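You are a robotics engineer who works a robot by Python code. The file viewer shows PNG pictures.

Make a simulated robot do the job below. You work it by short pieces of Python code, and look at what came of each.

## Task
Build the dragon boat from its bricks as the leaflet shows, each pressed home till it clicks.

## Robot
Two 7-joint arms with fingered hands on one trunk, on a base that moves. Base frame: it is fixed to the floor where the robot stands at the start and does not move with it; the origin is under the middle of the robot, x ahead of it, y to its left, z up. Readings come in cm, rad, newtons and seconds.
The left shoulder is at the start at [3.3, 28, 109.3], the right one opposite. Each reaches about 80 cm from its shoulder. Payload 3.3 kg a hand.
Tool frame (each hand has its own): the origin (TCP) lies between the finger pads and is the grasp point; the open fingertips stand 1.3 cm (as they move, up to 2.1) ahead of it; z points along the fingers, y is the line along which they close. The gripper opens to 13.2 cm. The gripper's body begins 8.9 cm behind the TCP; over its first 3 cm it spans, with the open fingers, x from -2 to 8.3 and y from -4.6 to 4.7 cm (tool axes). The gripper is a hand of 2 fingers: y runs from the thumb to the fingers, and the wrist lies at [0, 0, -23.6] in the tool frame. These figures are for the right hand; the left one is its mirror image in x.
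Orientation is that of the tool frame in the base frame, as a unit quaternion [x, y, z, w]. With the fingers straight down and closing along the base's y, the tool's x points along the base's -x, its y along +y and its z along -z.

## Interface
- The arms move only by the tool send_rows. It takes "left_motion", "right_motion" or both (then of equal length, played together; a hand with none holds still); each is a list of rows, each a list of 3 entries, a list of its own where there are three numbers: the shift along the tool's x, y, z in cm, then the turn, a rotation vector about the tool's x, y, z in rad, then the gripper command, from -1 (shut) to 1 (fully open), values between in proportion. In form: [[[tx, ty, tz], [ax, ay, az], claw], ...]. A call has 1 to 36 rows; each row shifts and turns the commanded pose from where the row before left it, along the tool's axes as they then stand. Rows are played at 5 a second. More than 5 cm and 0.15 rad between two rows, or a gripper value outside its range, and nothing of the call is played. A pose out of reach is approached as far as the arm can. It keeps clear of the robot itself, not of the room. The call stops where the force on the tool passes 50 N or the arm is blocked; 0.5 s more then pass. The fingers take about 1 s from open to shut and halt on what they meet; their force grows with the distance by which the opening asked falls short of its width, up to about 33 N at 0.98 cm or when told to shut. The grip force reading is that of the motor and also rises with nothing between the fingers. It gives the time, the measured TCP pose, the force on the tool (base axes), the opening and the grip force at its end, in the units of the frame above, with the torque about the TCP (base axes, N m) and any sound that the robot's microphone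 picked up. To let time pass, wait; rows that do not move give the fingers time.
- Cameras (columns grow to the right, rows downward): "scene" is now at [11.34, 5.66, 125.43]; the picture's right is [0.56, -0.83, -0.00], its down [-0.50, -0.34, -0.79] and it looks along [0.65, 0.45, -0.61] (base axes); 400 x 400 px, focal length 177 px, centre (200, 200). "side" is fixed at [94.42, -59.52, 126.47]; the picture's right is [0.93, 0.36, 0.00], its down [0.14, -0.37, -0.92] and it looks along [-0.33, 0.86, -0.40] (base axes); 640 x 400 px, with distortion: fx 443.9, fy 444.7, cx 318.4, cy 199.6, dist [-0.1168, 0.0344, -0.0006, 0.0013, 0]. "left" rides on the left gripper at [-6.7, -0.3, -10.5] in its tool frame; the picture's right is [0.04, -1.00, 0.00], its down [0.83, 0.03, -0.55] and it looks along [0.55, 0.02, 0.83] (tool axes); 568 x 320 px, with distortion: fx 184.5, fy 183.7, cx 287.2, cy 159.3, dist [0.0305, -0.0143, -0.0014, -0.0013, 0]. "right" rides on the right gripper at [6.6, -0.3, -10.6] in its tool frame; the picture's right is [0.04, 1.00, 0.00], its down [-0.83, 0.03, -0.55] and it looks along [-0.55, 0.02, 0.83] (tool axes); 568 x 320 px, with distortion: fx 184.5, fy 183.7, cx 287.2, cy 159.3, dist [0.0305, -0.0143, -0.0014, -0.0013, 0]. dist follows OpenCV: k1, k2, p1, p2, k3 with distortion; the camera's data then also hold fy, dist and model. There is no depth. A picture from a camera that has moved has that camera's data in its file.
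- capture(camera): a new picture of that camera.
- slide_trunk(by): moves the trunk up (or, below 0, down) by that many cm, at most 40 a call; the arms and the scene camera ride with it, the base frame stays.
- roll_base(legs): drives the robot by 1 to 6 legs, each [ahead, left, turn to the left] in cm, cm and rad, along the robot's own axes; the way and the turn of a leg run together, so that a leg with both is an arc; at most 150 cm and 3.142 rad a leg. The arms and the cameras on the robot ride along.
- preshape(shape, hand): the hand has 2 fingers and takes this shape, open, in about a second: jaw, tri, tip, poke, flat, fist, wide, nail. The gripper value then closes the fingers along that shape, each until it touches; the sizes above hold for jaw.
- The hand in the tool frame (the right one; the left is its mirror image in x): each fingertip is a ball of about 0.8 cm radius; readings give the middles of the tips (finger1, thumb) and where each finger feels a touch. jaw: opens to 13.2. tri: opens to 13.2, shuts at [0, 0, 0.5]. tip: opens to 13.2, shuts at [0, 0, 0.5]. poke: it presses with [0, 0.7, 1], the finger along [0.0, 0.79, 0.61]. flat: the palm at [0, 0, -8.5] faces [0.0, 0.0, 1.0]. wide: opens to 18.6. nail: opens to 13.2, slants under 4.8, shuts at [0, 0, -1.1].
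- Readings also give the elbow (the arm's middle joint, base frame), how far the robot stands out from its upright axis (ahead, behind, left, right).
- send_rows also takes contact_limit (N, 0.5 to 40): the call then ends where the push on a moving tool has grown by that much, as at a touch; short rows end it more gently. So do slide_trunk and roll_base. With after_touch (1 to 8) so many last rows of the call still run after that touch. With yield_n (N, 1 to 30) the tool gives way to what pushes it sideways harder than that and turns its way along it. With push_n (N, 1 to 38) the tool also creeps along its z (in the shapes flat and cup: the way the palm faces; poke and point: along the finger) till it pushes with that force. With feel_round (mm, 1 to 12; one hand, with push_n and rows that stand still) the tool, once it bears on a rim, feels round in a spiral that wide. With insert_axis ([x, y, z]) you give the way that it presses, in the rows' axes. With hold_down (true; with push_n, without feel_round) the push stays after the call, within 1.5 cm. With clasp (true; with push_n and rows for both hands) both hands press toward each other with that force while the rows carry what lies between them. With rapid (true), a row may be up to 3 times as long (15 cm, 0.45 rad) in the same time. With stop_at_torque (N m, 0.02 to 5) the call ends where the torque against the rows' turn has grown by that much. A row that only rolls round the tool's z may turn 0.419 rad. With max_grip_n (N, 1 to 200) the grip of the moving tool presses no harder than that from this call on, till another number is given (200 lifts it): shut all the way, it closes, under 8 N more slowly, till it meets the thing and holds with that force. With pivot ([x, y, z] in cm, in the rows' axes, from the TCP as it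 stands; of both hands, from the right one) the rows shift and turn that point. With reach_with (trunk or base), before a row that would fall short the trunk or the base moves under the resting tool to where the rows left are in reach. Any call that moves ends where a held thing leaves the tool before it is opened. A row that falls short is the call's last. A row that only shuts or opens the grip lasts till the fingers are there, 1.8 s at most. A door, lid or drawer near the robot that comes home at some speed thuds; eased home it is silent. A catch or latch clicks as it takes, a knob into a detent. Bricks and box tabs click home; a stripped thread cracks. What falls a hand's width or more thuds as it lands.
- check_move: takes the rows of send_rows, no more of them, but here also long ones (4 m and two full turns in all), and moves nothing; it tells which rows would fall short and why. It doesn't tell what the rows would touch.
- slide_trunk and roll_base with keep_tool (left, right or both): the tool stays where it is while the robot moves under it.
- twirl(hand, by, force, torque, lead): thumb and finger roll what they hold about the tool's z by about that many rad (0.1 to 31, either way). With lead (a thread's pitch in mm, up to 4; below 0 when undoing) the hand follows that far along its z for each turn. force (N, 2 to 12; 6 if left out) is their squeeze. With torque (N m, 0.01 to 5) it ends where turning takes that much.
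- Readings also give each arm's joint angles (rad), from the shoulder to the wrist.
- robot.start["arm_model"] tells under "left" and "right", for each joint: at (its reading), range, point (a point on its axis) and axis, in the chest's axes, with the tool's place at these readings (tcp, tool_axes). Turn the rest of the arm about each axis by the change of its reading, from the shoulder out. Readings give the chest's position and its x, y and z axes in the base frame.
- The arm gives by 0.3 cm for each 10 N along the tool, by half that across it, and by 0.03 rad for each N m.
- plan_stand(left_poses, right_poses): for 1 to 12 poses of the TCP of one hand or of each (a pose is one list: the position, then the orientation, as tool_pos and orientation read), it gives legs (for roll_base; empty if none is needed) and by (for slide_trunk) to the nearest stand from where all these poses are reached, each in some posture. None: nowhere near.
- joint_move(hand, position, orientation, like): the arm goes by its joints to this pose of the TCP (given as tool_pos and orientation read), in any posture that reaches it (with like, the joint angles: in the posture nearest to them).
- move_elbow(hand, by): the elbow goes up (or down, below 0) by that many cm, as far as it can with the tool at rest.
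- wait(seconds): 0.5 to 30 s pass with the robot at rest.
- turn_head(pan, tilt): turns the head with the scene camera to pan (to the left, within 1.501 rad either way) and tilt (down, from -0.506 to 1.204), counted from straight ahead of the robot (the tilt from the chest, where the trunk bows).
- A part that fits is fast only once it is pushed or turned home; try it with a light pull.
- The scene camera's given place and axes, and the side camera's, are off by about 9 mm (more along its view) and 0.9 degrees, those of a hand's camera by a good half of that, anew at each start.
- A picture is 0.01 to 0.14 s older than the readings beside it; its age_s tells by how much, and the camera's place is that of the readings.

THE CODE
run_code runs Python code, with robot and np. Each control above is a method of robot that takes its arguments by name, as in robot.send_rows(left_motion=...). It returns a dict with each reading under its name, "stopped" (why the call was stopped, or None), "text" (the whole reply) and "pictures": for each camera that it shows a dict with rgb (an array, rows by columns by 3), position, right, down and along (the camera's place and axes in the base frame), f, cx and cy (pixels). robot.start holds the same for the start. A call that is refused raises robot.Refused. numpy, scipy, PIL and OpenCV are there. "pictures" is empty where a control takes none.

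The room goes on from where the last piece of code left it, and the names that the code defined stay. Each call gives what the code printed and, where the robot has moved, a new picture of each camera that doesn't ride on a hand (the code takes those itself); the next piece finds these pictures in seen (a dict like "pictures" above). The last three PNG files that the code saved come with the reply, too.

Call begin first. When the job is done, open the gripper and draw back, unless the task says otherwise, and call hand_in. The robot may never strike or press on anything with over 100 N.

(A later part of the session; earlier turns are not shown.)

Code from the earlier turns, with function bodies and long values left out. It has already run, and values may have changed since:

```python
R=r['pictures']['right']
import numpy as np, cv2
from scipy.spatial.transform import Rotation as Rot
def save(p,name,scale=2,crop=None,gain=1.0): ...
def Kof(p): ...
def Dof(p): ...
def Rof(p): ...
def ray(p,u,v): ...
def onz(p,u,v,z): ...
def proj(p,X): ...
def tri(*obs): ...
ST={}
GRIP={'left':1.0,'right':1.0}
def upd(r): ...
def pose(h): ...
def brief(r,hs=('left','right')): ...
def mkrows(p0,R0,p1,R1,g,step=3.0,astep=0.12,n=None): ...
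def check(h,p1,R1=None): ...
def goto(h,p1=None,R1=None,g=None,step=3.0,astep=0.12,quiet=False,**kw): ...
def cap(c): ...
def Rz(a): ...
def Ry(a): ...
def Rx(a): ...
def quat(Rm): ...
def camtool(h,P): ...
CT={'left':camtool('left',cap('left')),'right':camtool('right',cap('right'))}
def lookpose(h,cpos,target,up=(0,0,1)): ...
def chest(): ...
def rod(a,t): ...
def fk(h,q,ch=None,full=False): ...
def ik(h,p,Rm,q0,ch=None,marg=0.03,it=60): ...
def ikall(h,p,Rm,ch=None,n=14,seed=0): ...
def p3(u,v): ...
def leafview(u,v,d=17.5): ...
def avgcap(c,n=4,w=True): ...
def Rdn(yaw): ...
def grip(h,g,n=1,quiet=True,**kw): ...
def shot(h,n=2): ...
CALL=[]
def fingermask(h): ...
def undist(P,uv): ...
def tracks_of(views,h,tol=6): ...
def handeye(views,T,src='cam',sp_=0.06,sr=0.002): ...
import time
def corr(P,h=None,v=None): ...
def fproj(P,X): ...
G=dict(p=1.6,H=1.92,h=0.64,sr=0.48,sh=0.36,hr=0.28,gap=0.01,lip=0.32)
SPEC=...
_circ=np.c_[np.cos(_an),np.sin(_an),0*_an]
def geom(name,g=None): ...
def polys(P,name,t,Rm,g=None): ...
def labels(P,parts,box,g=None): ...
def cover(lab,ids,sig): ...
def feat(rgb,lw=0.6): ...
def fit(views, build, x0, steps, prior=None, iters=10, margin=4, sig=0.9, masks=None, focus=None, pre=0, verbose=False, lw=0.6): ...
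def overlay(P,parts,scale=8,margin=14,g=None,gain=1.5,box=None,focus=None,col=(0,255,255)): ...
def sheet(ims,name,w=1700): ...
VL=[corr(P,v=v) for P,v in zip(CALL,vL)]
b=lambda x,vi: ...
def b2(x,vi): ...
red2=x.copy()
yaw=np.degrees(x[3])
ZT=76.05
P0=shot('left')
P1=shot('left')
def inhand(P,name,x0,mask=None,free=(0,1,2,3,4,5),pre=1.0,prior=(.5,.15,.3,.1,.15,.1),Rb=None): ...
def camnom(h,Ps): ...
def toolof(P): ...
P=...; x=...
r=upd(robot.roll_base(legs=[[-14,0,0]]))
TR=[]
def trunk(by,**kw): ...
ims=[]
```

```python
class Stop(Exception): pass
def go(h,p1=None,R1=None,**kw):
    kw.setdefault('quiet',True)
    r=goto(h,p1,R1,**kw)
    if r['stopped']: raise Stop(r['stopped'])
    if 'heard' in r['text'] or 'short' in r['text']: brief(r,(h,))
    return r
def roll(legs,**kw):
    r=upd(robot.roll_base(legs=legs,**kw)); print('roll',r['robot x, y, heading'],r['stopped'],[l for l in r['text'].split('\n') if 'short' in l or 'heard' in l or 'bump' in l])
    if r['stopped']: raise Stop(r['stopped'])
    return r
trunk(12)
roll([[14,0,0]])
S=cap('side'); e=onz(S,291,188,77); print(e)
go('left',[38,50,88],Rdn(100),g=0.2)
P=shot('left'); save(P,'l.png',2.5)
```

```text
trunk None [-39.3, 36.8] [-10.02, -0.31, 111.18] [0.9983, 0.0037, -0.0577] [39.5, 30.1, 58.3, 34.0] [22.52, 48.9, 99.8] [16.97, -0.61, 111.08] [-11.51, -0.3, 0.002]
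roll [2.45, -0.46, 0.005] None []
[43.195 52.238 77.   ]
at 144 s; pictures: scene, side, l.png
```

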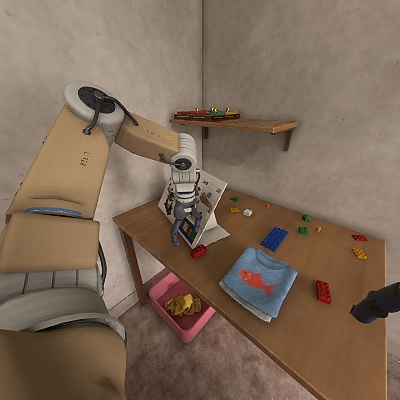

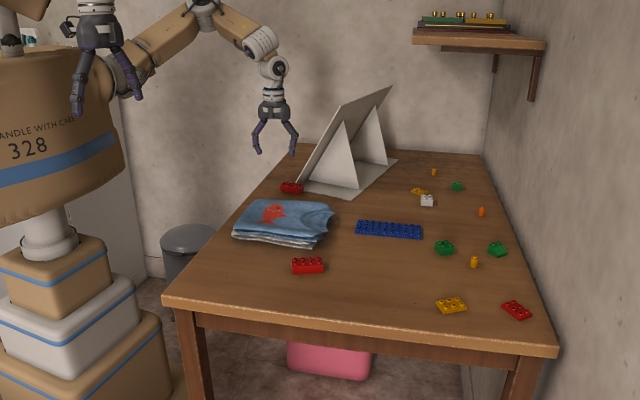

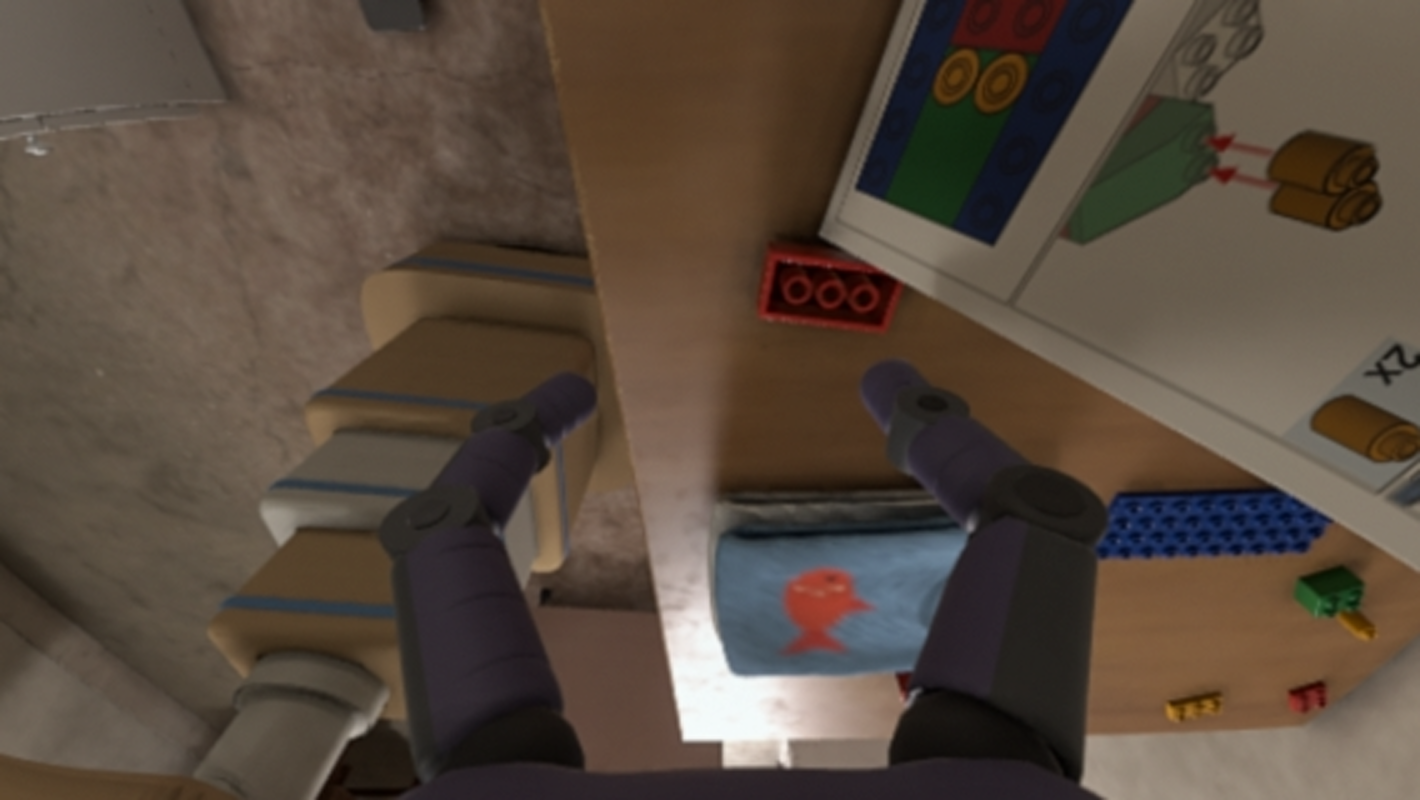

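```python
def polys(P,name,t,Rm,g=None):
    g=g or G; faces,studs,H=geom(name,g); cam=Rm.T@(P['position']-t); out=[];so=[];nx,ny,kind=SPEC[name]
    for k,V,n,c in faces:
        if n is None or n@(cam-V[0])>0: out.append((k,V,c))
    for s in studs[np.argsort(-np.linalg.norm(studs-cam,axis=1))]:
        top=_circ*g['sr']+s+[0,0,g['sh']]
        so.append(('hull',np.r_[_circ*g['sr']+s,top],6))
        if cam[2]>H+g['sh']: so.append(('poly',top,7));so.append(('poly',_circ*g['hr']+s+[0,0,g['sh']],8))
    out=out+so if cam[2]>H else so+out
    if cam[2]<0 and kind!='round':
        a,b=nx*.8-.3,ny*.8-.3; out.append(('poly',np.array([(-a,-b,0),(a,-b,0),(a,b,0),(-a,b,0)]),8))
        for i in range(nx-1):
            c=np.array([(i-(nx-2)/2)*1.6,0,0]); out+=[('poly',_circ*.65+c,7),('poly',_circ*.45+c,8)]
    allv=fproj(P,np.vstack([o[1] for o in out])@Rm.T+t); res=[];i=0
    for k,V,c in out:
        uv=allv[i:i+len(V)];i+=len(V)
        if k=='hull': uv=uv[cv2.convexHull(uv.astype(np.float32),returnPoints=False).ravel()]
        res.append((uv,c))
    return res
Pa=P; c=onz(corr(P),831/2.5,293/2.5,ZT+2.37); print(c)
for yaw in(-85,275-360):
    print(ik('left',np.array([c[0],c[1]-1,78]),Rdn(yaw),[-0.68,2.13,-0.2,1.33,-0.62,0.6,1.99]))
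print(ST['left_joint angles'])
go('left',[38,46,88],Rdn(185)); Pb=shot('left')
go('left',[41,46.5,86],Rdn(270)); Pc=shot('left'); print(ST['left_joint angles'],ST['left_elbow'])
VV=[corr(Pa),corr(Pb),corr(Pc)]
b=lambda x,vi:([('red2',x[:3],Rz(x[3])@Rx(np.pi))],None)
x,sd,tot=fit(VV,b,[c[0],c[1],ZT+2.37,np.radians(3)],[.03,.03,.03,.01],pre=2.5,iters=10); print(x,sd)
sheet([overlay(P,b(x,0)[0],scale=6,margin=20) for P in VV],'a.png'); save(Pc,'l.png',2)
```

```text
[43.039 50.23  78.42 ]
(array([-1.012,  2.333,  0.411,  1.436, -0.831,  0.432,  2.244]), np.float64(0.0019405237384668005), 0.13989146541404618)
(array([-1.012,  2.333,  0.411,  1.436, -0.831,  0.432,  2.244]), np.float64(0.0019405237384668005), 0.13989146541404618)
[-0.492, 2.306, 0.148, 1.728, -0.948, 0.52, -0.806]
[-0.796, 2.22, 0.62, 1.649, -1.196, 0.372, 2.168] [20.85, 49.58, 122.09]
[43.051 50.229 78.521  0.002] [0.006 0.004 0.009 0.002]
at 151 s; pictures: scene, side, a.png, l.png
```

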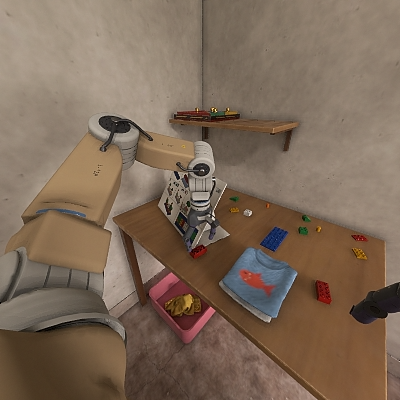

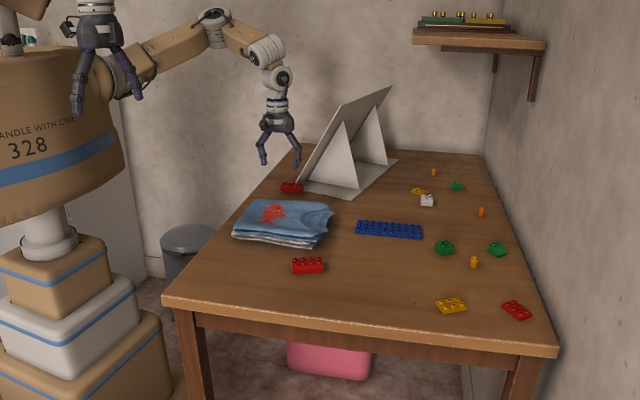

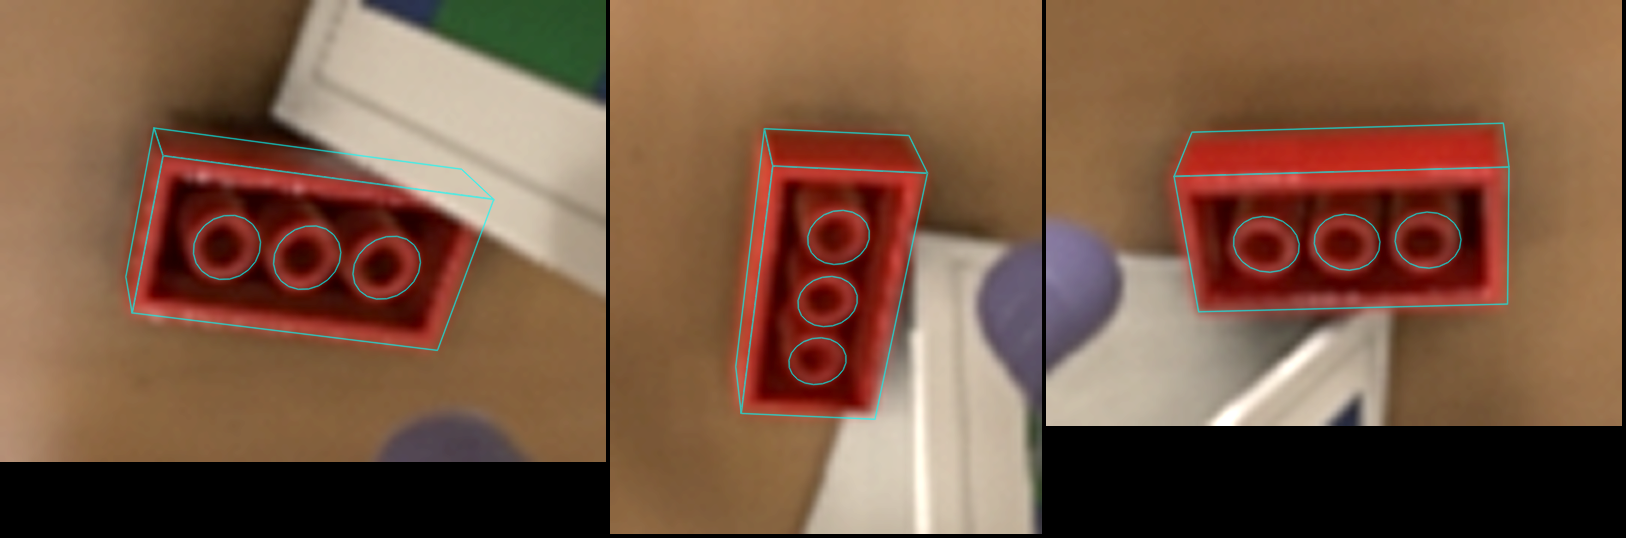

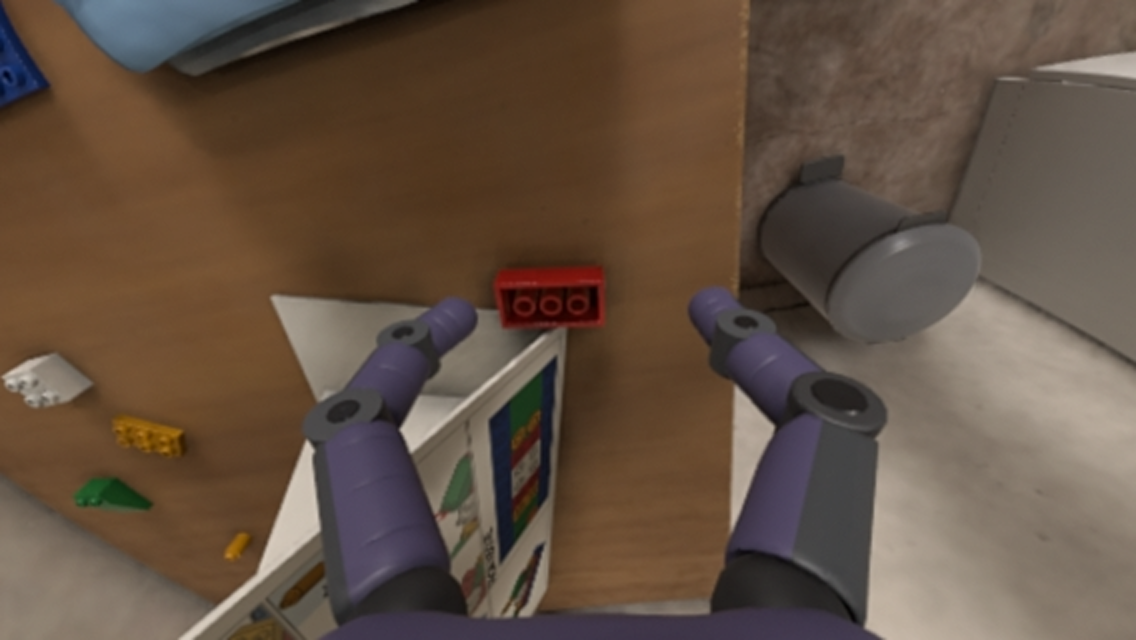

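```python
red2=x.copy()
def gw(w): return float(np.clip(w/6.6-1,-1,1))
Rg=Rx(np.radians(25))@Rdn(270.1); print(Rg[:,2])
cen=np.array([red2[0],red2[1],ZT+1.36]); pg=cen-Rg[:,2]*0.45
print(ik('left',pg,Rg,ST['left_joint angles']))
go('left',pg-Rg[:,2]*6,Rg,g=gw(8.2),step=1.5,astep=0.08)
go('left',pg,Rg,step=0.5,contact_limit=3)
P=shot('left'); save(P,'l.png',2); print(ST['left_tool_pos'],pg)
r=grip('left',gw(6.7),2); r=grip('left',-1,3,quiet=False,max_grip_n=15); print(r['left_fingertips'])
go('left',pg+[0,-0.5,1.0],Rg,step=0.3)
Rb=Rg.T@Rx(np.pi); x0=np.r_[Rg.T@(red2[:3]-pg),0,0,0]; print(x0)
for k in range(3):
    P=shot('left'); x,sd,im=inhand(P,'red2',x0,Rb=Rb,prior=(.3,.3,.3,.1,.2,.1)); print(x,ST['left_width'],ST['left_fingertips'],ST['left_touch']); upd(robot.wait(seconds=4))
sheet([im],'a.png')
```

```text
[ 0.     0.423 -0.906]
(array([-1.122,  2.536,  0.512,  1.567, -1.089,  0.045,  2.428]), np.float64(0.027392907156956928), 0.029999999999999805)
[43.1, 50.24, 77.77] [43.051 50.039 77.818]
t=158.7 stopped=None
  left p=[43.1, 50.24, 77.77] q=[0.691, 0.69, 0.151, -0.153] F=[0.3, -0.4, -0.5] T=[0.04, 0.0, -0.01] w=5.76 gf=14.7
  | left_mean force: [0.11, -0.13, -0.04]
  | left_touch: [[0.09, 3.22, 0.52], [0.0, -3.22, 0.41]]
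  | right_mean force: [-0.2, 0.04, 0.0]
  | left joints allow a turn about the tool's z of: [5.411, -0.524]
[[-0.06, 3.68, 0.52], [0.01, -3.72, 0.45]]
[ 0.469  0.001 -0.557  0.     0.     0.   ]
[ 0.503  0.006 -0.545 -0.003 -0.02  -0.008] 5.75 [[-0.06, 3.68, 0.52], [0.01, -3.72, 0.45]] [[-0.02, 3.23, 0.5], [-0.06, -3.27, 0.41]]
[ 0.503  0.006 -0.544 -0.002 -0.021 -0.009] 5.75 [[-0.06, 3.68, 0.52], [0.01, -3.72, 0.45]] [[-0.04, 3.26, 0.47], [0.01, -3.25, 0.4]]
[ 0.503  0.006 -0.545 -0.003 -0.02  -0.008] 5.75 [[-0.06, 3.68, 0.52], [0.01, -3.72, 0.45]] [[0.0, 3.24, 0.48], [0.05, -3.17, 0.5]]
at 174 s; pictures: scene, side, l.png, a.png
```

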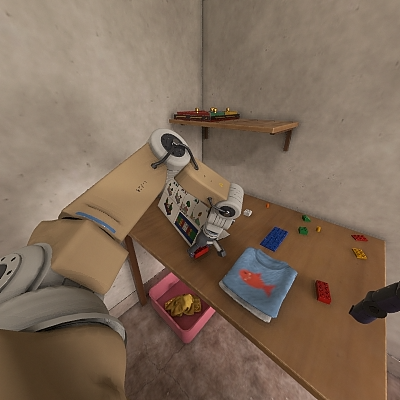

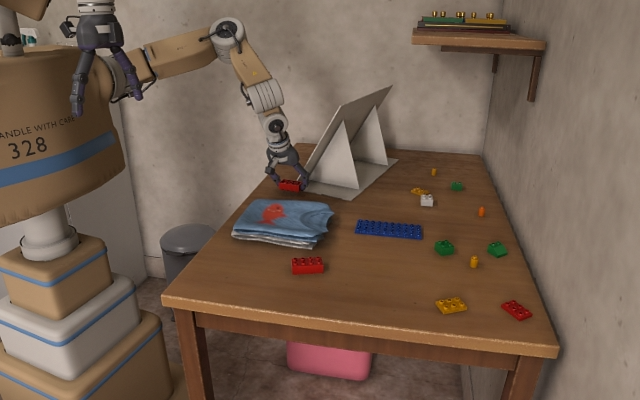

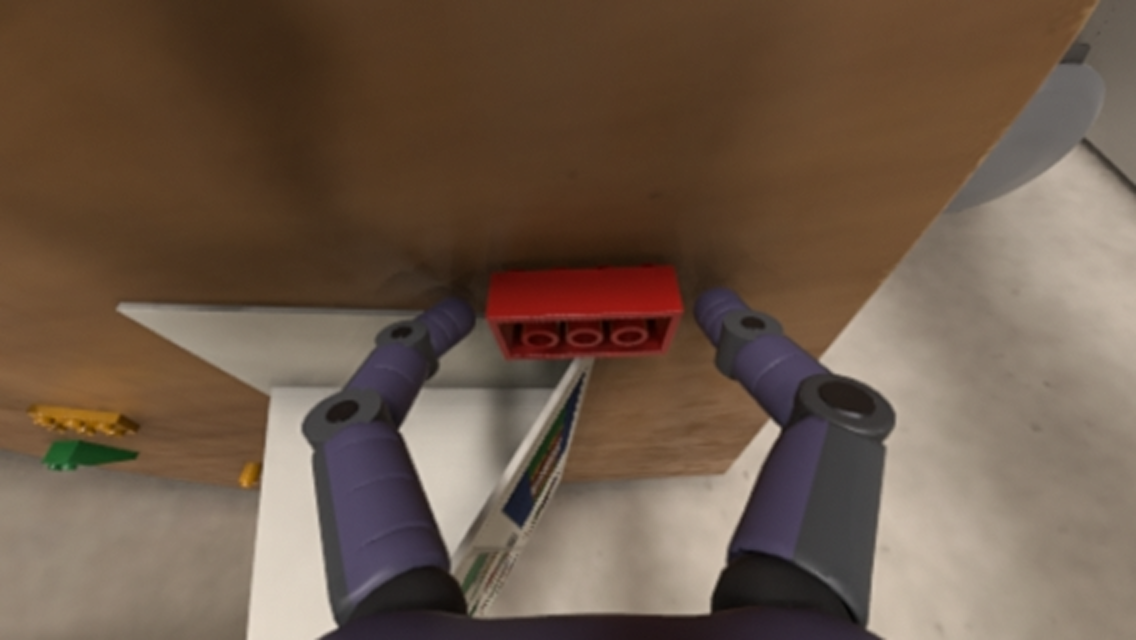

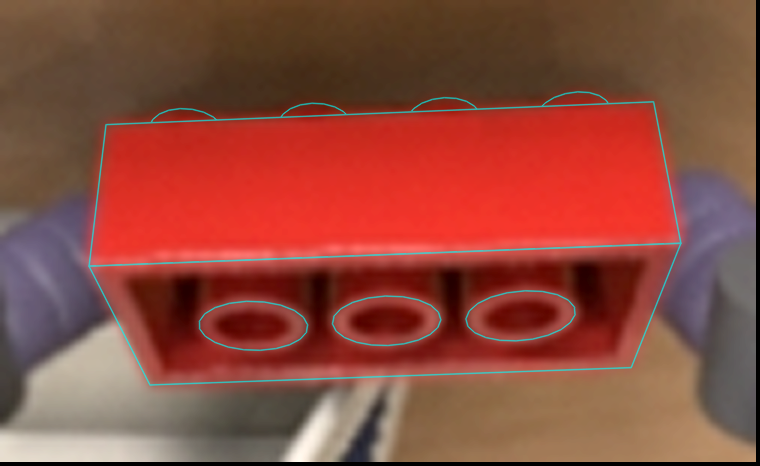

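```python
S=cap('side')
print('shirt',[onz(S,u,v,z).round(1) for u,v,z in[(232,235,76.5),(312,248,76.5),(334,213,79),(255,199,79.5),(328,204,79.5)]])
Q=corr(Pc); print('shirt edge',[onz(Q,u/2,v/2,z).round(1) for u,v,z in[(190,74,76.5),(415,2,76.5),(140,68,79)]],'stand',[onz(Q,u/2,v/2,76.2).round(1) for u,v in[(272,296),(566,325)]], 'edge',[onz(Q,u/2,v/2,ZT).round(1) for u,v in[(746,10),(730,590)]])
print('cable',[onz(R,u,v,0).round(0) for u,v in[(128,89),(155,92),(170,115),(185,140),(215,175)]],'brown',[onz(R,u,v,0).round(0) for u,v in[(127,87)]],'whitebox',[onz(R,u,v,0).round(0) for u,v in[(122,135),(145,170)]])
def pathik(h,poses,q0,ch=None):
    q=np.array(q0);mm=9;me=0;qs=[]
    for p,Rm in poses:
        q,e,m=ik(h,np.array(p,float),Rm,q,ch,it=30);mm=min(mm,m);me=max(me,e);qs.append(q)
    return round(mm,2),round(me,2),qs
def leanR(h,yaw,a):  # a>0 leans away from the camera side
    return Rdn(yaw)@Ry(np.radians(-a if h=='left' else a))
print(leanR('left',270.1,-25)[:,2],Rg[:,2])
for spot in[(52,7),(47,45),(55,44)]:
  for yaw in range(-90,270,30):
    q0=np.array([-0.7,2.2,0.3,1.5,-1,0.4,np.radians((yaw-150+180)%360-180)])
    m,e,qs=pathik('left',[([*spot,78],leanR('left',yaw,a)) for a in range(-25,66,15)],q0)
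    if e<0.5: print(spot,yaw,m,e,qs[0].round(1),qs[-1].round(1),fk('left',qs[-1],None,True)[2][5].round(0))
```

```text
shirt [array([41.7, 20.8, 76.5]), array([61.9, 21.9, 76.5]), array([62.2, 36.2, 79. ]), array([40. , 36. , 79.5]), array([59.3, 39.9, 79.5])]
shirt edge [array([59.1, 38.5, 76.5]), array([48. , 36.3, 76.5]), array([58.9, 38.2, 79. ])] stand [array([61.5, 50.5, 76.2]), array([42.4, 53.4, 76.2])] edge [array([33.7, 37. , 76. ]), array([22.7, 97. , 76. ])]
cable [array([ 54., -97.,   0.]), array([ 55., -81.,   0.]), array([ 69., -77.,   0.]), array([ 88., -72.,   0.]), array([119., -56.,   0.])] brown [array([ 53., -97.,  -0.])] whitebox [array([  86., -115.,    0.]), array([ 117., -111.,   -0.])]
[-0.001  0.423 -0.906] [ 0.     0.423 -0.906]
at 174 s; pictures: none, as the robot has not moved
```

```python
def chestat(bx,by,hd,z=111.2):
    tilt=np.interp(z,[99.2,109.3,111.2,124,139],[0.129,0.0667,0.0577,0.018,0.004]); dx=np.interp(z,[99.2,109.3,111.2,124,139],[3.0,1.7,1.5,0.8,0.4])
    return np.array([bx+dx*np.cos(hd),by+dx*np.sin(hd),z]),Rz(hd)@Ry(tilt)
t0=time.time()
for spot,bs in[((50,44),(2.5,-0.5)),((50,44),(-10,-0.5)),((52,7),(2.5,-0.5)),((52,7),(-5,-20))]:
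  ch=chestat(*bs,0)
  for yaw in range(-90,91,30):
    for o in ikall('left',[*spot,78],leanR('left',yaw,65),ch,n=8)[:2]:
        m,e,qs=pathik('left',[([*spot,78],leanR('left',yaw,a)) for a in range(65,-26,-15)],o[0],ch)
        print(spot,bs,yaw,round(o[1],2),m,e,qs[0].round(1),qs[-1].round(1))
print(time.time()-t0)
```

```text
(50, 44) (2.5, -0.5) -60 0.1 0.03 18.81 [ 0.9  0.9 -1.7  0.3  0.9  1.4 -2.9] [ 1.4  0.5 -2.5  0.1  1.4  2.  -1.6]
(50, 44) (2.5, -0.5) 0 0.59 0.03 8.59 [-0.2  0.5  0.4  1.9 -0.5 -0.5  2.2] [ 1.6  0.3 -2.5  0.3 -1.4  0.9  3. ]
(50, 44) (2.5, -0.5) 30 0.55 0.03 2.72 [-0.   0.3 -0.2  2.   0.8 -0.8  1.6] [ 1.4  0.4  0.2  0.1 -0.  -1.8  1.7]
(50, 44) (2.5, -0.5) 30 0.17 0.03 8.83 [ 1.6  0.8 -2.4  2.  -0.9 -1.4 -1.4] [ 1.6  0.3 -2.5  0.3 -1.4  1.2 -2.7]
(50, 44) (2.5, -0.5) 60 0.15 0.03 8.33 [ 0.4 -0.3 -0.   1.6  1.3 -0.3  1.2] [1.6 0.5 2.5 0.4 1.4 0.9 0.3]
(50, 44) (2.5, -0.5) 60 0.1 0.03 5.35 [ 0.7  0.7 -0.9  1.7 -0.8 -1.9 -2.2] [ 1.2  0.5  0.9  0.2 -1.3 -2.  -3. ]
(50, 44) (2.5, -0.5) 90 0.03 0.03 21.59 [ 1.1 -0.2  2.5  0.1 -1.4  1.  -0.8] [ 1.5  0.1  2.5  0.1 -1.4  2.  -1.6]
(50, 44) (-10, -0.5) -30 0.45 0.14 9.74 [ 1.3  0.3  1.7  0.7  0.9 -1.3 -1.2] [ 1.2  0.2 -0.2  0.5  0.  -1.9  0.9]
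(50, 44) (-10, -0.5) -30 0.17 0.03 15.34 [ 1.3  0.9 -2.3  0.8  0.7  0.4 -2.8] [ 1.9  0.4 -2.5  1.  -1.   0.6 -3. ]
(50, 44) (-10, -0.5) 0 0.24 0.07 11.71 [ 1.5 -0.2  2.1  1.4  0.3 -1.1 -0.8] [ 1.2  0.3  0.   0.5  0.  -1.9  1.3]
(50, 44) (-10, -0.5) 0 0.03 0.03 22.25 [ 1.4  1.  -2.2  1.4  0.3 -0.4 -3. ] [ 1.8  0.3 -2.5  0.6 -0.7  1.1 -2.3]
(50, 44) (-10, -0.5) 30 0.49 0.03 22.59 [ 1.5  0.7 -2.1  1.5 -0.3 -1.1 -2.3] [ 1.7  0.5 -2.5  0.6 -0.2  1.3 -1.5]
(50, 44) (-10, -0.5) 30 0.03 0.03 20.62 [ 1.6 -0.4  2.5  1.5 -0.4 -0.5 -0.3] [ 1.7  0.3  2.5  0.4  1.1  1.3 -0.6]
(50, 44) (-10, -0.5) 60 0.52 0.03 19.91 [ 1.3  0.3 -1.6  0.8 -1.  -1.3 -1.9] [ 1.2  0.6  0.5  0.1 -1.  -1.7 -3. ]
(50, 44) (-10, -0.5) 60 0.35 0.13 10.22 [ 0.9  0.1 -0.8  0.6  1.1 -1.   2.2] [ 1.2  0.3  0.5  0.5  0.  -1.9  2.2]
(52, 7) (2.5, -0.5) -90 0.57 0.03 6.28 [ 1.2  0.4 -1.3  0.8 -0.9  0.8  2. ] [ 1.7 -0.4 -2.2  0.7 -1.4  0.3  2.6]
(52, 7) (2.5, -0.5) -90 0.19 0.03 1.77 [ 1.3 -0.1  1.2  0.2  1.3 -1.5 -1.6] [ 1.1 -0.4 -0.6  0.7 -0.  -1.9  0.6]
(52, 7) (2.5, -0.5) 0 0.39 0.03 10.6 [ 1.2  0.1 -1.8  1.7 -1.  -1.6 -1.9] [ 1.4 -0.2  0.3  0.1 -1.4 -1.7 -3. ]
(52, 7) (2.5, -0.5) 30 0.09 0.03 6.19 [ 1.  -0.1 -1.4  1.2 -0.8 -1.9 -2.2] [ 1.1 -0.3  0.6  0.5 -1.  -2.  -3. ]
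(52, 7) (-5, -20) -60 0.29 0.08 3.72 [ 1.2  0.1  1.4  0.5  1.2 -1.5 -1.4] [ 1.4 -0.1 -0.4  0.1  0.  -1.7  0.7]
(52, 7) (-5, -20) -60 0.06 0.03 11.27 [ 1.4  0.7 -2.5  0.8  0.8  0.6 -2.8] [ 1.9 -0.  -2.5  1.1 -1.1  0.5 -3. ]
(52, 7) (-5, -20) -30 0.1 0.03 15.7 [ 1.3 -0.4  1.7  1.4  1.2 -1.4 -1.5] [ 1.8 -0.3  2.5  0.8  0.3  1.2 -1.8]
(52, 7) (-5, -20) 0 0.12 0.03 14.4 [ 1.5  0.6 -2.4  1.8  0.4 -1.  -2.8] [ 1.8  0.1 -2.5  0.7 -0.9  1.1 -2.2]
(52, 7) (-5, -20) 30 0.46 0.03 14.54 [ 1.2  0.4 -1.6  1.5 -1.  -1.5 -1.9] [ 1.3  0.3  0.3  0.1 -1.2 -1.6 -3. ]
(52, 7) (-5, -20) 30 0.25 0.03 6.34 [ 0.4 -0.1 -0.6  1.4  1.2 -0.6  1.4] [ 1.4  0.1  0.2  0.1 -0.  -1.7  2. ]
(52, 7) (-5, -20) 60 0.31 0.03 8.33 [ 1.2 -0.1 -1.3  0.6 -1.  -1.6 -1.9] [ 1.2  0.1  0.7  0.5 -0.9 -1.9 -3. ]
(52, 7) (-5, -20) 60 0.18 0.07 3.58 [ 1.  -0.2 -1.4  0.4  1.1 -1.5  2.5] [ 1.4  0.1  0.4  0.1 -0.  -1.7  2.5]
18.63923215866089
at 174 s; pictures: none, as the robot has not moved
```

```python
res=[];t0=time.time()
for z in(100,111):
 ch=chestat(0,0,0,z)
 for spot in[(35,45),(45,45),(35,60),(45,30),(25,60)]:
  for yaw in range(-90,270,30):
    q0=np.array([-0.7,2.2,0.3,1.5,-1,0.4,np.radians((yaw-150+180)%360-180)])
    m,e,qs=pathik('left',[([*spot,78],leanR('left',yaw,a)) for a in(0,-25,0,20,40,55)],q0,ch)
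    if e<0.3: res.append((m,z,spot,yaw,qs[1].round(1),qs[-1].round(1)))
for r_ in sorted(res,key=lambda a:-a[0])[:14]: print(r_)
print(time.time()-t0)
```

```text
(0.32, 111, (25, 60), -60, array([-0.8,  2.2,  0.1,  1.8, -1.1,  0. ,  2.7]), array([ 0.3,  1.5, -1.2,  0.8,  0. ,  1.5,  2.4]))
(0.26, 100, (25, 60), -60, array([-0.3,  2.3, -0.1,  2. , -1.2,  0.2,  2.6]), array([ 0.2,  1.8, -0.9,  1. , -0.7,  1.6,  1.8]))
(0.19, 100, (35, 60), 60, array([-0.9,  2.3, -0.3,  0.8, -0.1,  1.6, -1.5]), array([-0.6,  2.4,  0. ,  2.3, -1.2, -0.8, -0.7]))
(0.17, 111, (25, 60), 60, array([-1. ,  2.2, -0.2,  1.1, -0.4,  1.2, -1.8]), array([-0. ,  1.7, -0.9,  2.3, -0.3, -1.4, -2. ]))
(0.13, 100, (35, 60), -60, array([-0.7,  2.4,  0.2,  1.5, -1.3,  0.4,  2.5]), array([-0.8,  1.8,  0.2,  0.8, -0.3,  1.6,  2.3]))
(0.09, 100, (35, 60), 30, array([-1. ,  2.5, -0.4,  0.8,  0.1,  1.6, -1.8]), array([ 0.6,  2.1, -1.3,  2.3,  0. , -0.7, -2.7]))
(0.05, 100, (35, 45), -90, array([-0.6,  2.5,  0.5,  2.1, -1.3,  0.2,  2.7]), array([-0.7,  2. ,  0.2,  1.2, -0.6,  1.5,  1.9]))
(0.05, 100, (35, 45), 240, array([-0.4,  2.4,  0.4,  2.3, -1.2, -0.1,  2.3]), array([-1.1,  2.3,  0.1,  0.9, -0.1,  1.9,  1.9]))
(0.03, 100, (35, 45), -60, array([-0.7,  2.5,  0.6,  1.8, -1.4,  0.4,  3. ]), array([ 1. ,  1.8, -1.2,  1.7, -0.6,  0.9,  2.4]))
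17.537618160247803
at 174 s; pictures: none, as the robot has not moved
```

```python
def held(h,name,x0,Rb,**kw):
    P=shot(h); x,sd,im=inhand(P,name,x0,Rb=Rb,prior=(.3,.3,.3,.1,.2,.1),**kw); print('in hand',x,ST[h+'_width'],ST[h+'_tool_pos']); return x,im
go('left',[43,47,79.5],Rg,step=1,astep=0.05)
go('left',[45,45,80.5],leanR('left',280,-10),step=1,astep=0.05)
x,im=held('left','red2',x,Rb)
go('left',[46,45,83.5],leanR('left',280,-10),step=1,astep=0.05); print(ST['left_joint angles'])
roll([[0,-38,0]])
x,im=held('left','red2',x,Rb)
go('left',[50,7,80.5],leanR('left',285,0),step=1,astep=0.05); print(ST['left_joint angles'])
x,im=held('left','red2',x,Rb)
upd(robot.turn_head(pan=0.0,tilt=0.9)); save(cap('scene'),'c.png',2)
upd(robot.turn_head(pan=-0.9,tilt=0.9)); save(cap('right'),'r.png',2)
```

```text
in hand [ 0.496 -0.001 -0.556 -0.004 -0.023 -0.006] 5.75 [44.88, 44.99, 80.33]
[-1.009, 2.505, 0.649, 1.419, -1.173, 0.372, 2.407]
roll [2.13, -38.69, 0.002] None []
in hand [ 0.489 -0.003 -0.56  -0.002 -0.011 -0.008] 5.75 [46.36, 7.1, 83.63]
[-1.164, 2.512, 0.668, 1.127, -1.038, 0.534, 2.353]
in hand [ 0.483 -0.006 -0.563  0.008 -0.013 -0.014] 5.75 [50.1, 6.89, 80.48]
at 187 s; pictures: scene, side, c.png, r.png
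```

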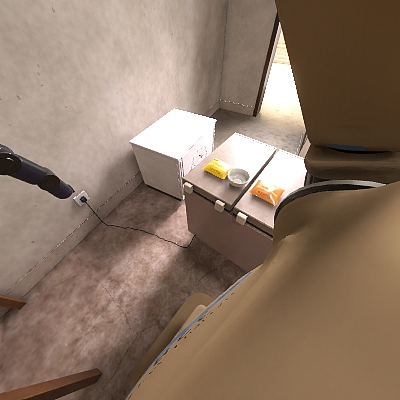

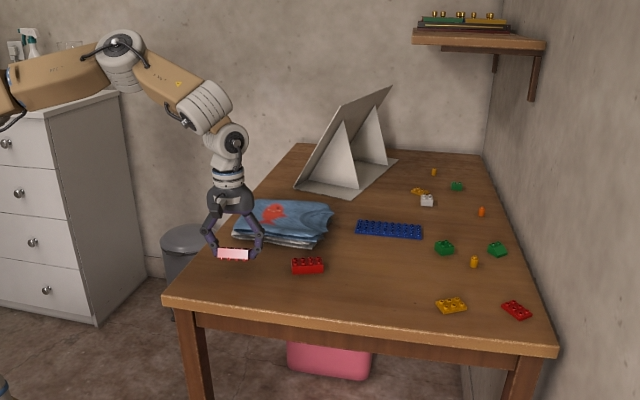

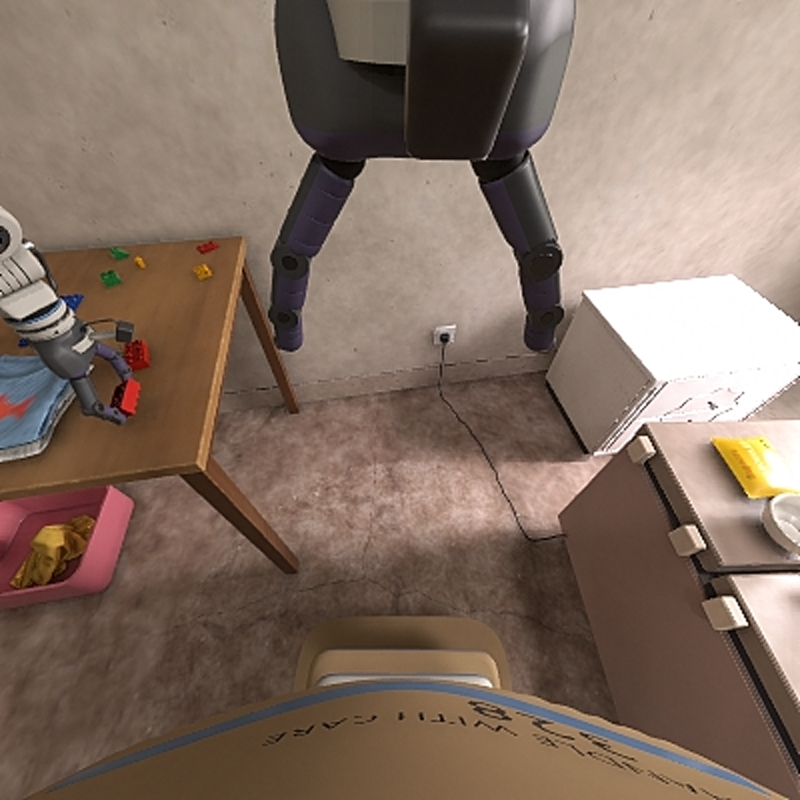

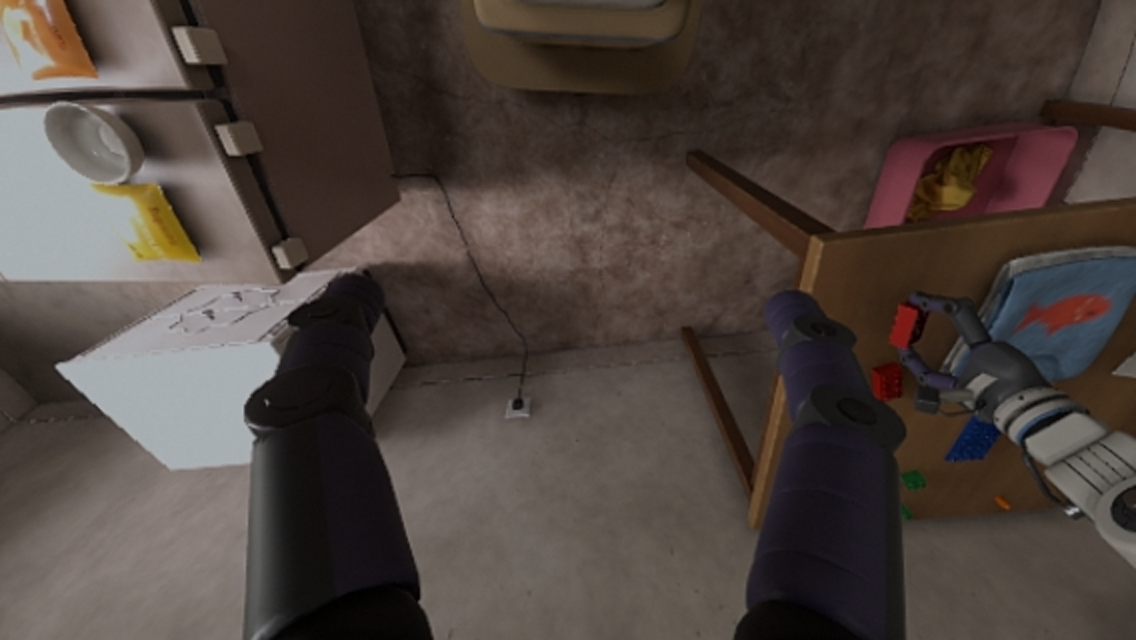

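```python
upd(robot.turn_head(pan=1.0,tilt=0.8))
r=roll([[12,-6,0],[11,-7,0]],keep_tool='left'); print(ST['left_tool_pos'],ST['left_joint angles'])
x,im=held('left','red2',x,Rb)
for yaw in(285,300):
    print(pathik('left',[([51,6,78.5],leanR('left',yaw,a)) for a in(0,20,40,55,65,40,20,0,-25,-35)],ST['left_joint angles'])[:2])
```

```text
roll [25.08, -51.42, -0.003] None []
[50.01, 6.76, 80.53] [0.246, 1.756, -0.405, 1.766, -1.326, 0.134, 1.995]
in hand [ 0.491 -0.009 -0.573  0.01  -0.012 -0.015] 5.75 [50.0, 6.76, 80.5]
(0.03, np.float64(4.82))
(0.08, np.float64(0.02))
at 197 s; pictures: scene, side
```

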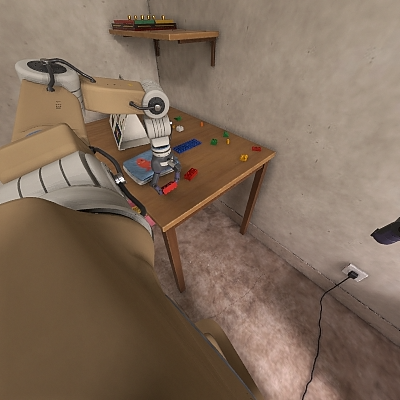

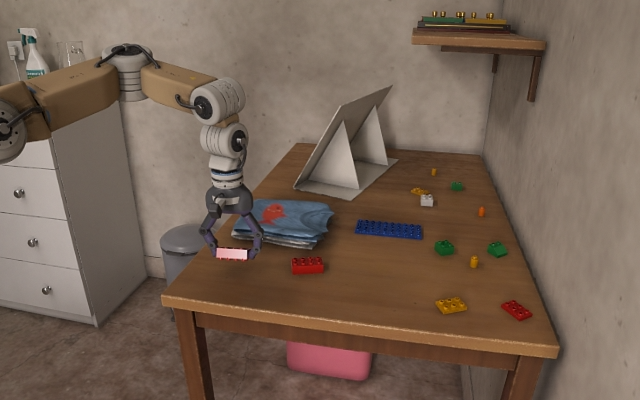

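```python
def ok(h,p1,R1=None):
    p0,R0=pose(h)
    rows=mkrows(p0,R0,p1,R0 if R1 is None else R1,GRIP[h],step=4,astep=0.14)
    if len(rows)>36: rows=mkrows(p0,R0,p1,R0 if R1 is None else R1,GRIP[h],n=36)
    t=robot.check_move(**{h+'_motion':rows})['text']
    if 'every row is in reach' not in t: raise Stop(t)
def cgo(h,p1=None,R1=None,**kw):
    ok(h,pose(h)[0] if p1 is None else p1,R1); return go(h,p1,R1,**kw)
sp0=np.array([51.5,5.5,80.])
cgo('left',sp0,leanR('left',300,0),step=1,astep=0.06)
cgo('left',sp0,leanR('left',300,60),step=1,astep=0.05); print(ST['left_joint angles'])
x,im=held('left','red2',x,Rb)
Rm=leanR('left',300,60)
r=goto('left',[sp0[0],sp0[1],77.3],Rm,step=0.15,contact_limit=2)
P=shot('left'); save(P,'l.png',2)
```

```text
[0.321, 1.552, -1.059, 0.922, -0.499, 1.464, 1.963]
in hand [ 0.565  0.002 -0.459 -0.002 -0.016 -0.005] 5.74 [51.65, 5.65, 79.86]
t=208.5 stopped=stopped in row 18 (left hand): the force on the tool changed by as much as was asked; the commanded pose now lies on the row's line, as far along as the tool got
  left p=[51.34, 5.51, 77.68] q=[0.432, 0.75, -0.251, 0.433] F=[-1.5, 1.8, 1.5] T=[0.02, -0.02, -0.02] w=5.74 gf=14.8
  | left_touch: [[0.08, 3.23, 0.52], [0.02, -3.2, 0.4]]
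  | left joints allow a turn about the tool's z of: [6.283, -1.745]
  | stopped in row 18 (left hand): the force on the tool changed by as much as was asked; the commanded pose now lies on the row's line, as far along as the tool got
at 209 s; pictures: scene, side, l.png
```

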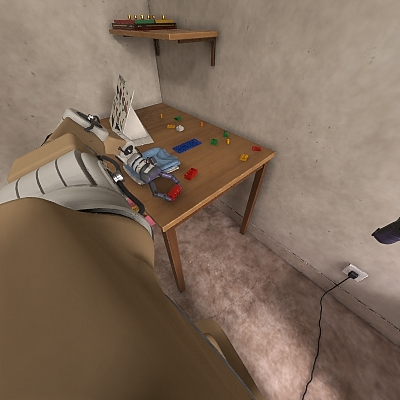

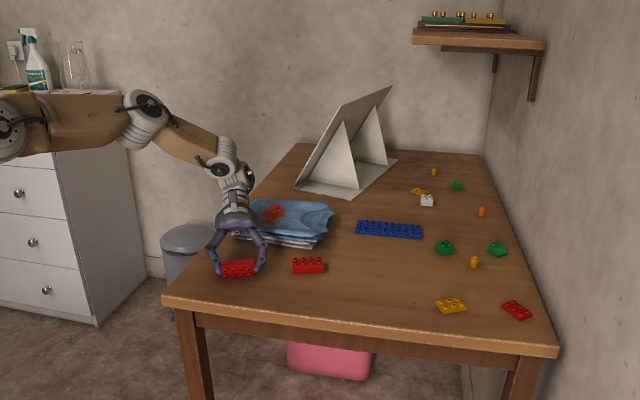

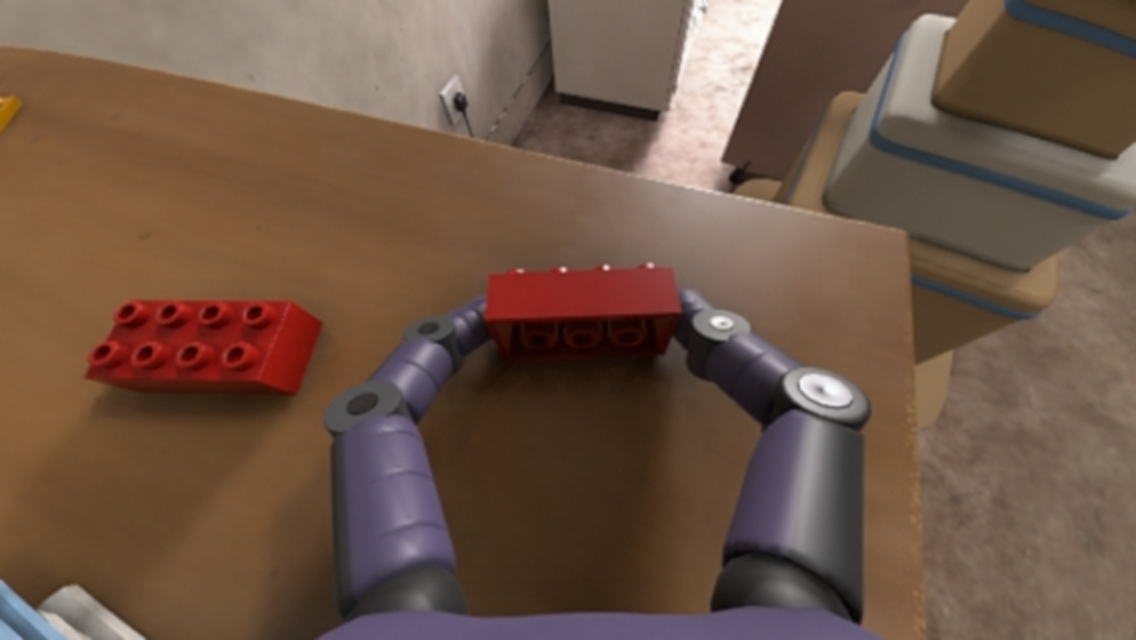

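```python
p,Rm=pose('left'); cen=p+Rm[:,2]*0.45
grip('left',gw(6.6),2); grip('left',gw(8.4),2)
Rg2=leanR('left',300,-30)
cgo('left',cen+[0,0,2.5],leanR('left',300,15),step=1,astep=0.08); Pa=shot('left')
cgo('left',cen+[0,0,2.5],Rg2,step=1,astep=0.08); Pb=shot('left')
Rs=leanR('left',300,65)@Rb; print(Rs)
VV=[corr(Pa),corr(Pb)]
b=lambda x,vi:([('red2',x[:3],Rz(x[3])@Rs)],None)
c0=cen-Rs[:,2]*0.96; c0[2]=ZT+1.58
xx,sd,tot=fit(VV,b,[*c0,0],[.03,.03,.03,.01],pre=2.5,iters=10); print(c0,xx,sd)
sheet([overlay(P,b(xx,0)[0],scale=6,margin=20) for P in VV],'a.png')
```

```text
Traceback (most recent call last):
  File "code34", line 6, in <module>
    cgo('left',cen+[0,0,2.5],Rg2,step=1,astep=0.08); Pb=shot('left')
    ~~~^^^^^^^^^^^^^^^^^^^^^^^^^^^^^^^^^^^^^^^^^^^^
  File "code33", line 9, in cgo
    ok(h,pose(h)[0] if p1 is None else p1,R1); return go(h,p1,R1,**kw)
    ~~^^^^^^^^^^^^^^^^^^^^^^^^^^^^^^^^^^^^^^^
  File "code33", line 7, in ok
    if 'every row is in reach' not in t: raise Stop(t)
                                         ^^^^^^^^^^^^^
Stop: left hand would fall short: row 1, 2, 3, 4, 5, 6 (row 1: joint 1, 5 at its end (1 is at the shoulder); short by 0.2 cm and 0.14 rad; another posture of the arm reaches the last pose; with reach_with the robot looks for a place from which the rows are in reach)
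left fingertips at the last pose, as now bent (base frame): [[55.7, 8.1, 79.7], [47.1, 3.1, 79.7]]
at 214 s; pictures: scene, side
```

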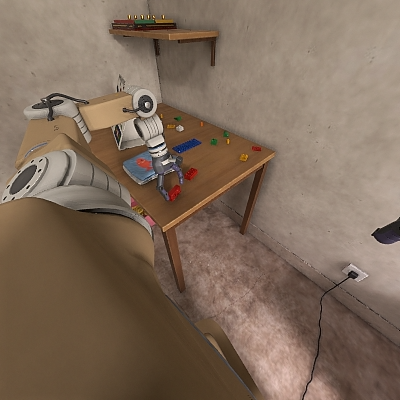

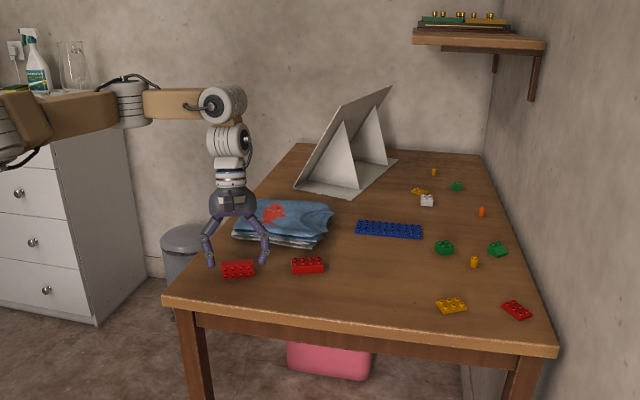

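```python
print(ST['left_joint angles'],ST['left_elbow'])
r=upd(robot.move_elbow(hand='left',by=12)); print(r['stopped'],ST['left_joint angles'],ST['left_elbow'])
check('left',cen+[0,0,2.5],Rg2)
```

```text
[-1.049, 1.456, 1.138, 1.578, -1.487, 0.187, 2.011] [27.61, 5.55, 109.53]
None [-1.049, 1.456, 1.138, 1.578, -1.487, 0.187, 2.011] [27.61, 5.55, 109.53]
CHECK left hand would fall short: row 1, 2, 3, 4, 5, 6 (row 1: joint 1, 5 at its end (1 is at the shoulder); short by 0.2 cm and 0.14 rad; another posture of the arm reaches the last pose; with reach_with the robot looks for a place from which the rows are in reach)
left fingertips at the last pose, as now bent (base frame): [[55.7, 8.1, 79.7], [47.1, 3.1, 79.7]]
at 215 s; pictures: scene, side
```

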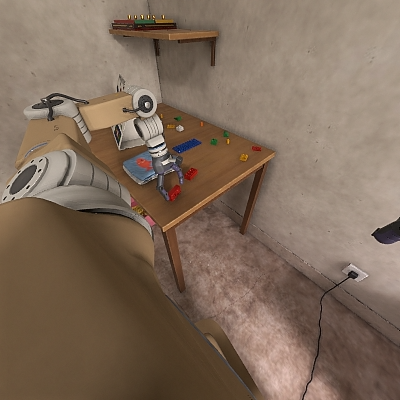

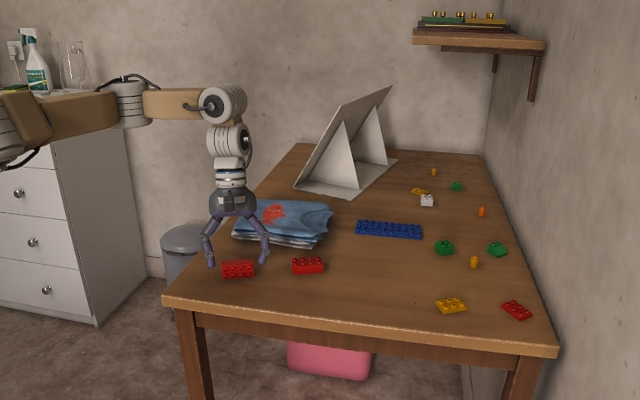

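```python
check('left',cen+[0,0,9],leanR('left',300,30))
cgo('left',cen+[0,0,9],leanR('left',300,30),step=2)
def jm(h,p,Rm,like=None,show=True):
    q0=np.array(ST[h+'_joint angles']); q,e,m=ik(h,np.array(p,float),Rm,q0 if like is None else like)
    path=np.array([fk(h,q0+(q-q0)*t)[0] for t in np.linspace(0,1,9)])
    if show: print('jm target',q,round(e,2),round(m,2),'path box',path.min(0),path.max(0))
    if e>0.5: raise Stop('no ik')
    r=upd(robot.joint_move(hand=h,position=[float(a) for a in p],orientation=quat(Rm),like=q.tolist()))
    print('jm',r['stopped'],r[h+'_joint angles'],r[h+'_elbow'],r[h+'_tool_pos'])
    if r['stopped']: raise Stop(r['stopped'])
    return r
print(ST['left_joint angles'])
jm('left',cen+[0,0,8],leanR('left',300,-15),[-0.8,2.2,0.1,1.8,-1.1,0,2.7])
check('left',cen+[0,0,0],Rg2)
```

```text
CHECK left hand would fall short: row 1, 2 (row 1: joint 1, 5 at its end (1 is at the shoulder); short by 3.4 cm and 0.122 rad; another posture of the arm reaches the last pose; with reach_with the robot looks for a place from which the rows are in reach)
left fingertips at the last pose, as now bent (base frame): [[56.0, 7.7, 86.2], [47.3, 2.7, 86.2]]
Traceback (most recent call last):
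  File "code36", line 3, in <module>
    cgo('left',cen+[0,0,9],leanR('left',300,30),step=2)
    ~~~^^^^^^^^^^^^^^^^^^^^^^^^^^^^^^^^^^^^^^^^^^^^^^^^
  File "code33", line 9, in cgo
    ok(h,pose(h)[0] if p1 is None else p1,R1); return go(h,p1,R1,**kw)
    ~~^^^^^^^^^^^^^^^^^^^^^^^^^^^^^^^^^^^^^^^
  File "code33", line 7, in ok
    if 'every row is in reach' not in t: raise Stop(t)
                                         ^^^^^^^^^^^^^
Stop: left hand would fall short: row 1, 2 (row 1: joint 1, 5 at its end (1 is at the shoulder); short by 3.4 cm and 0.122 rad; another posture of the arm reaches the last pose; with reach_with the robot looks for a place from which the rows are in reach)
left fingertips at the last pose, as now bent (base frame): [[56.0, 7.7, 86.2], [47.3, 2.7, 86.2]]
at 215 s; pictures: scene, side
```

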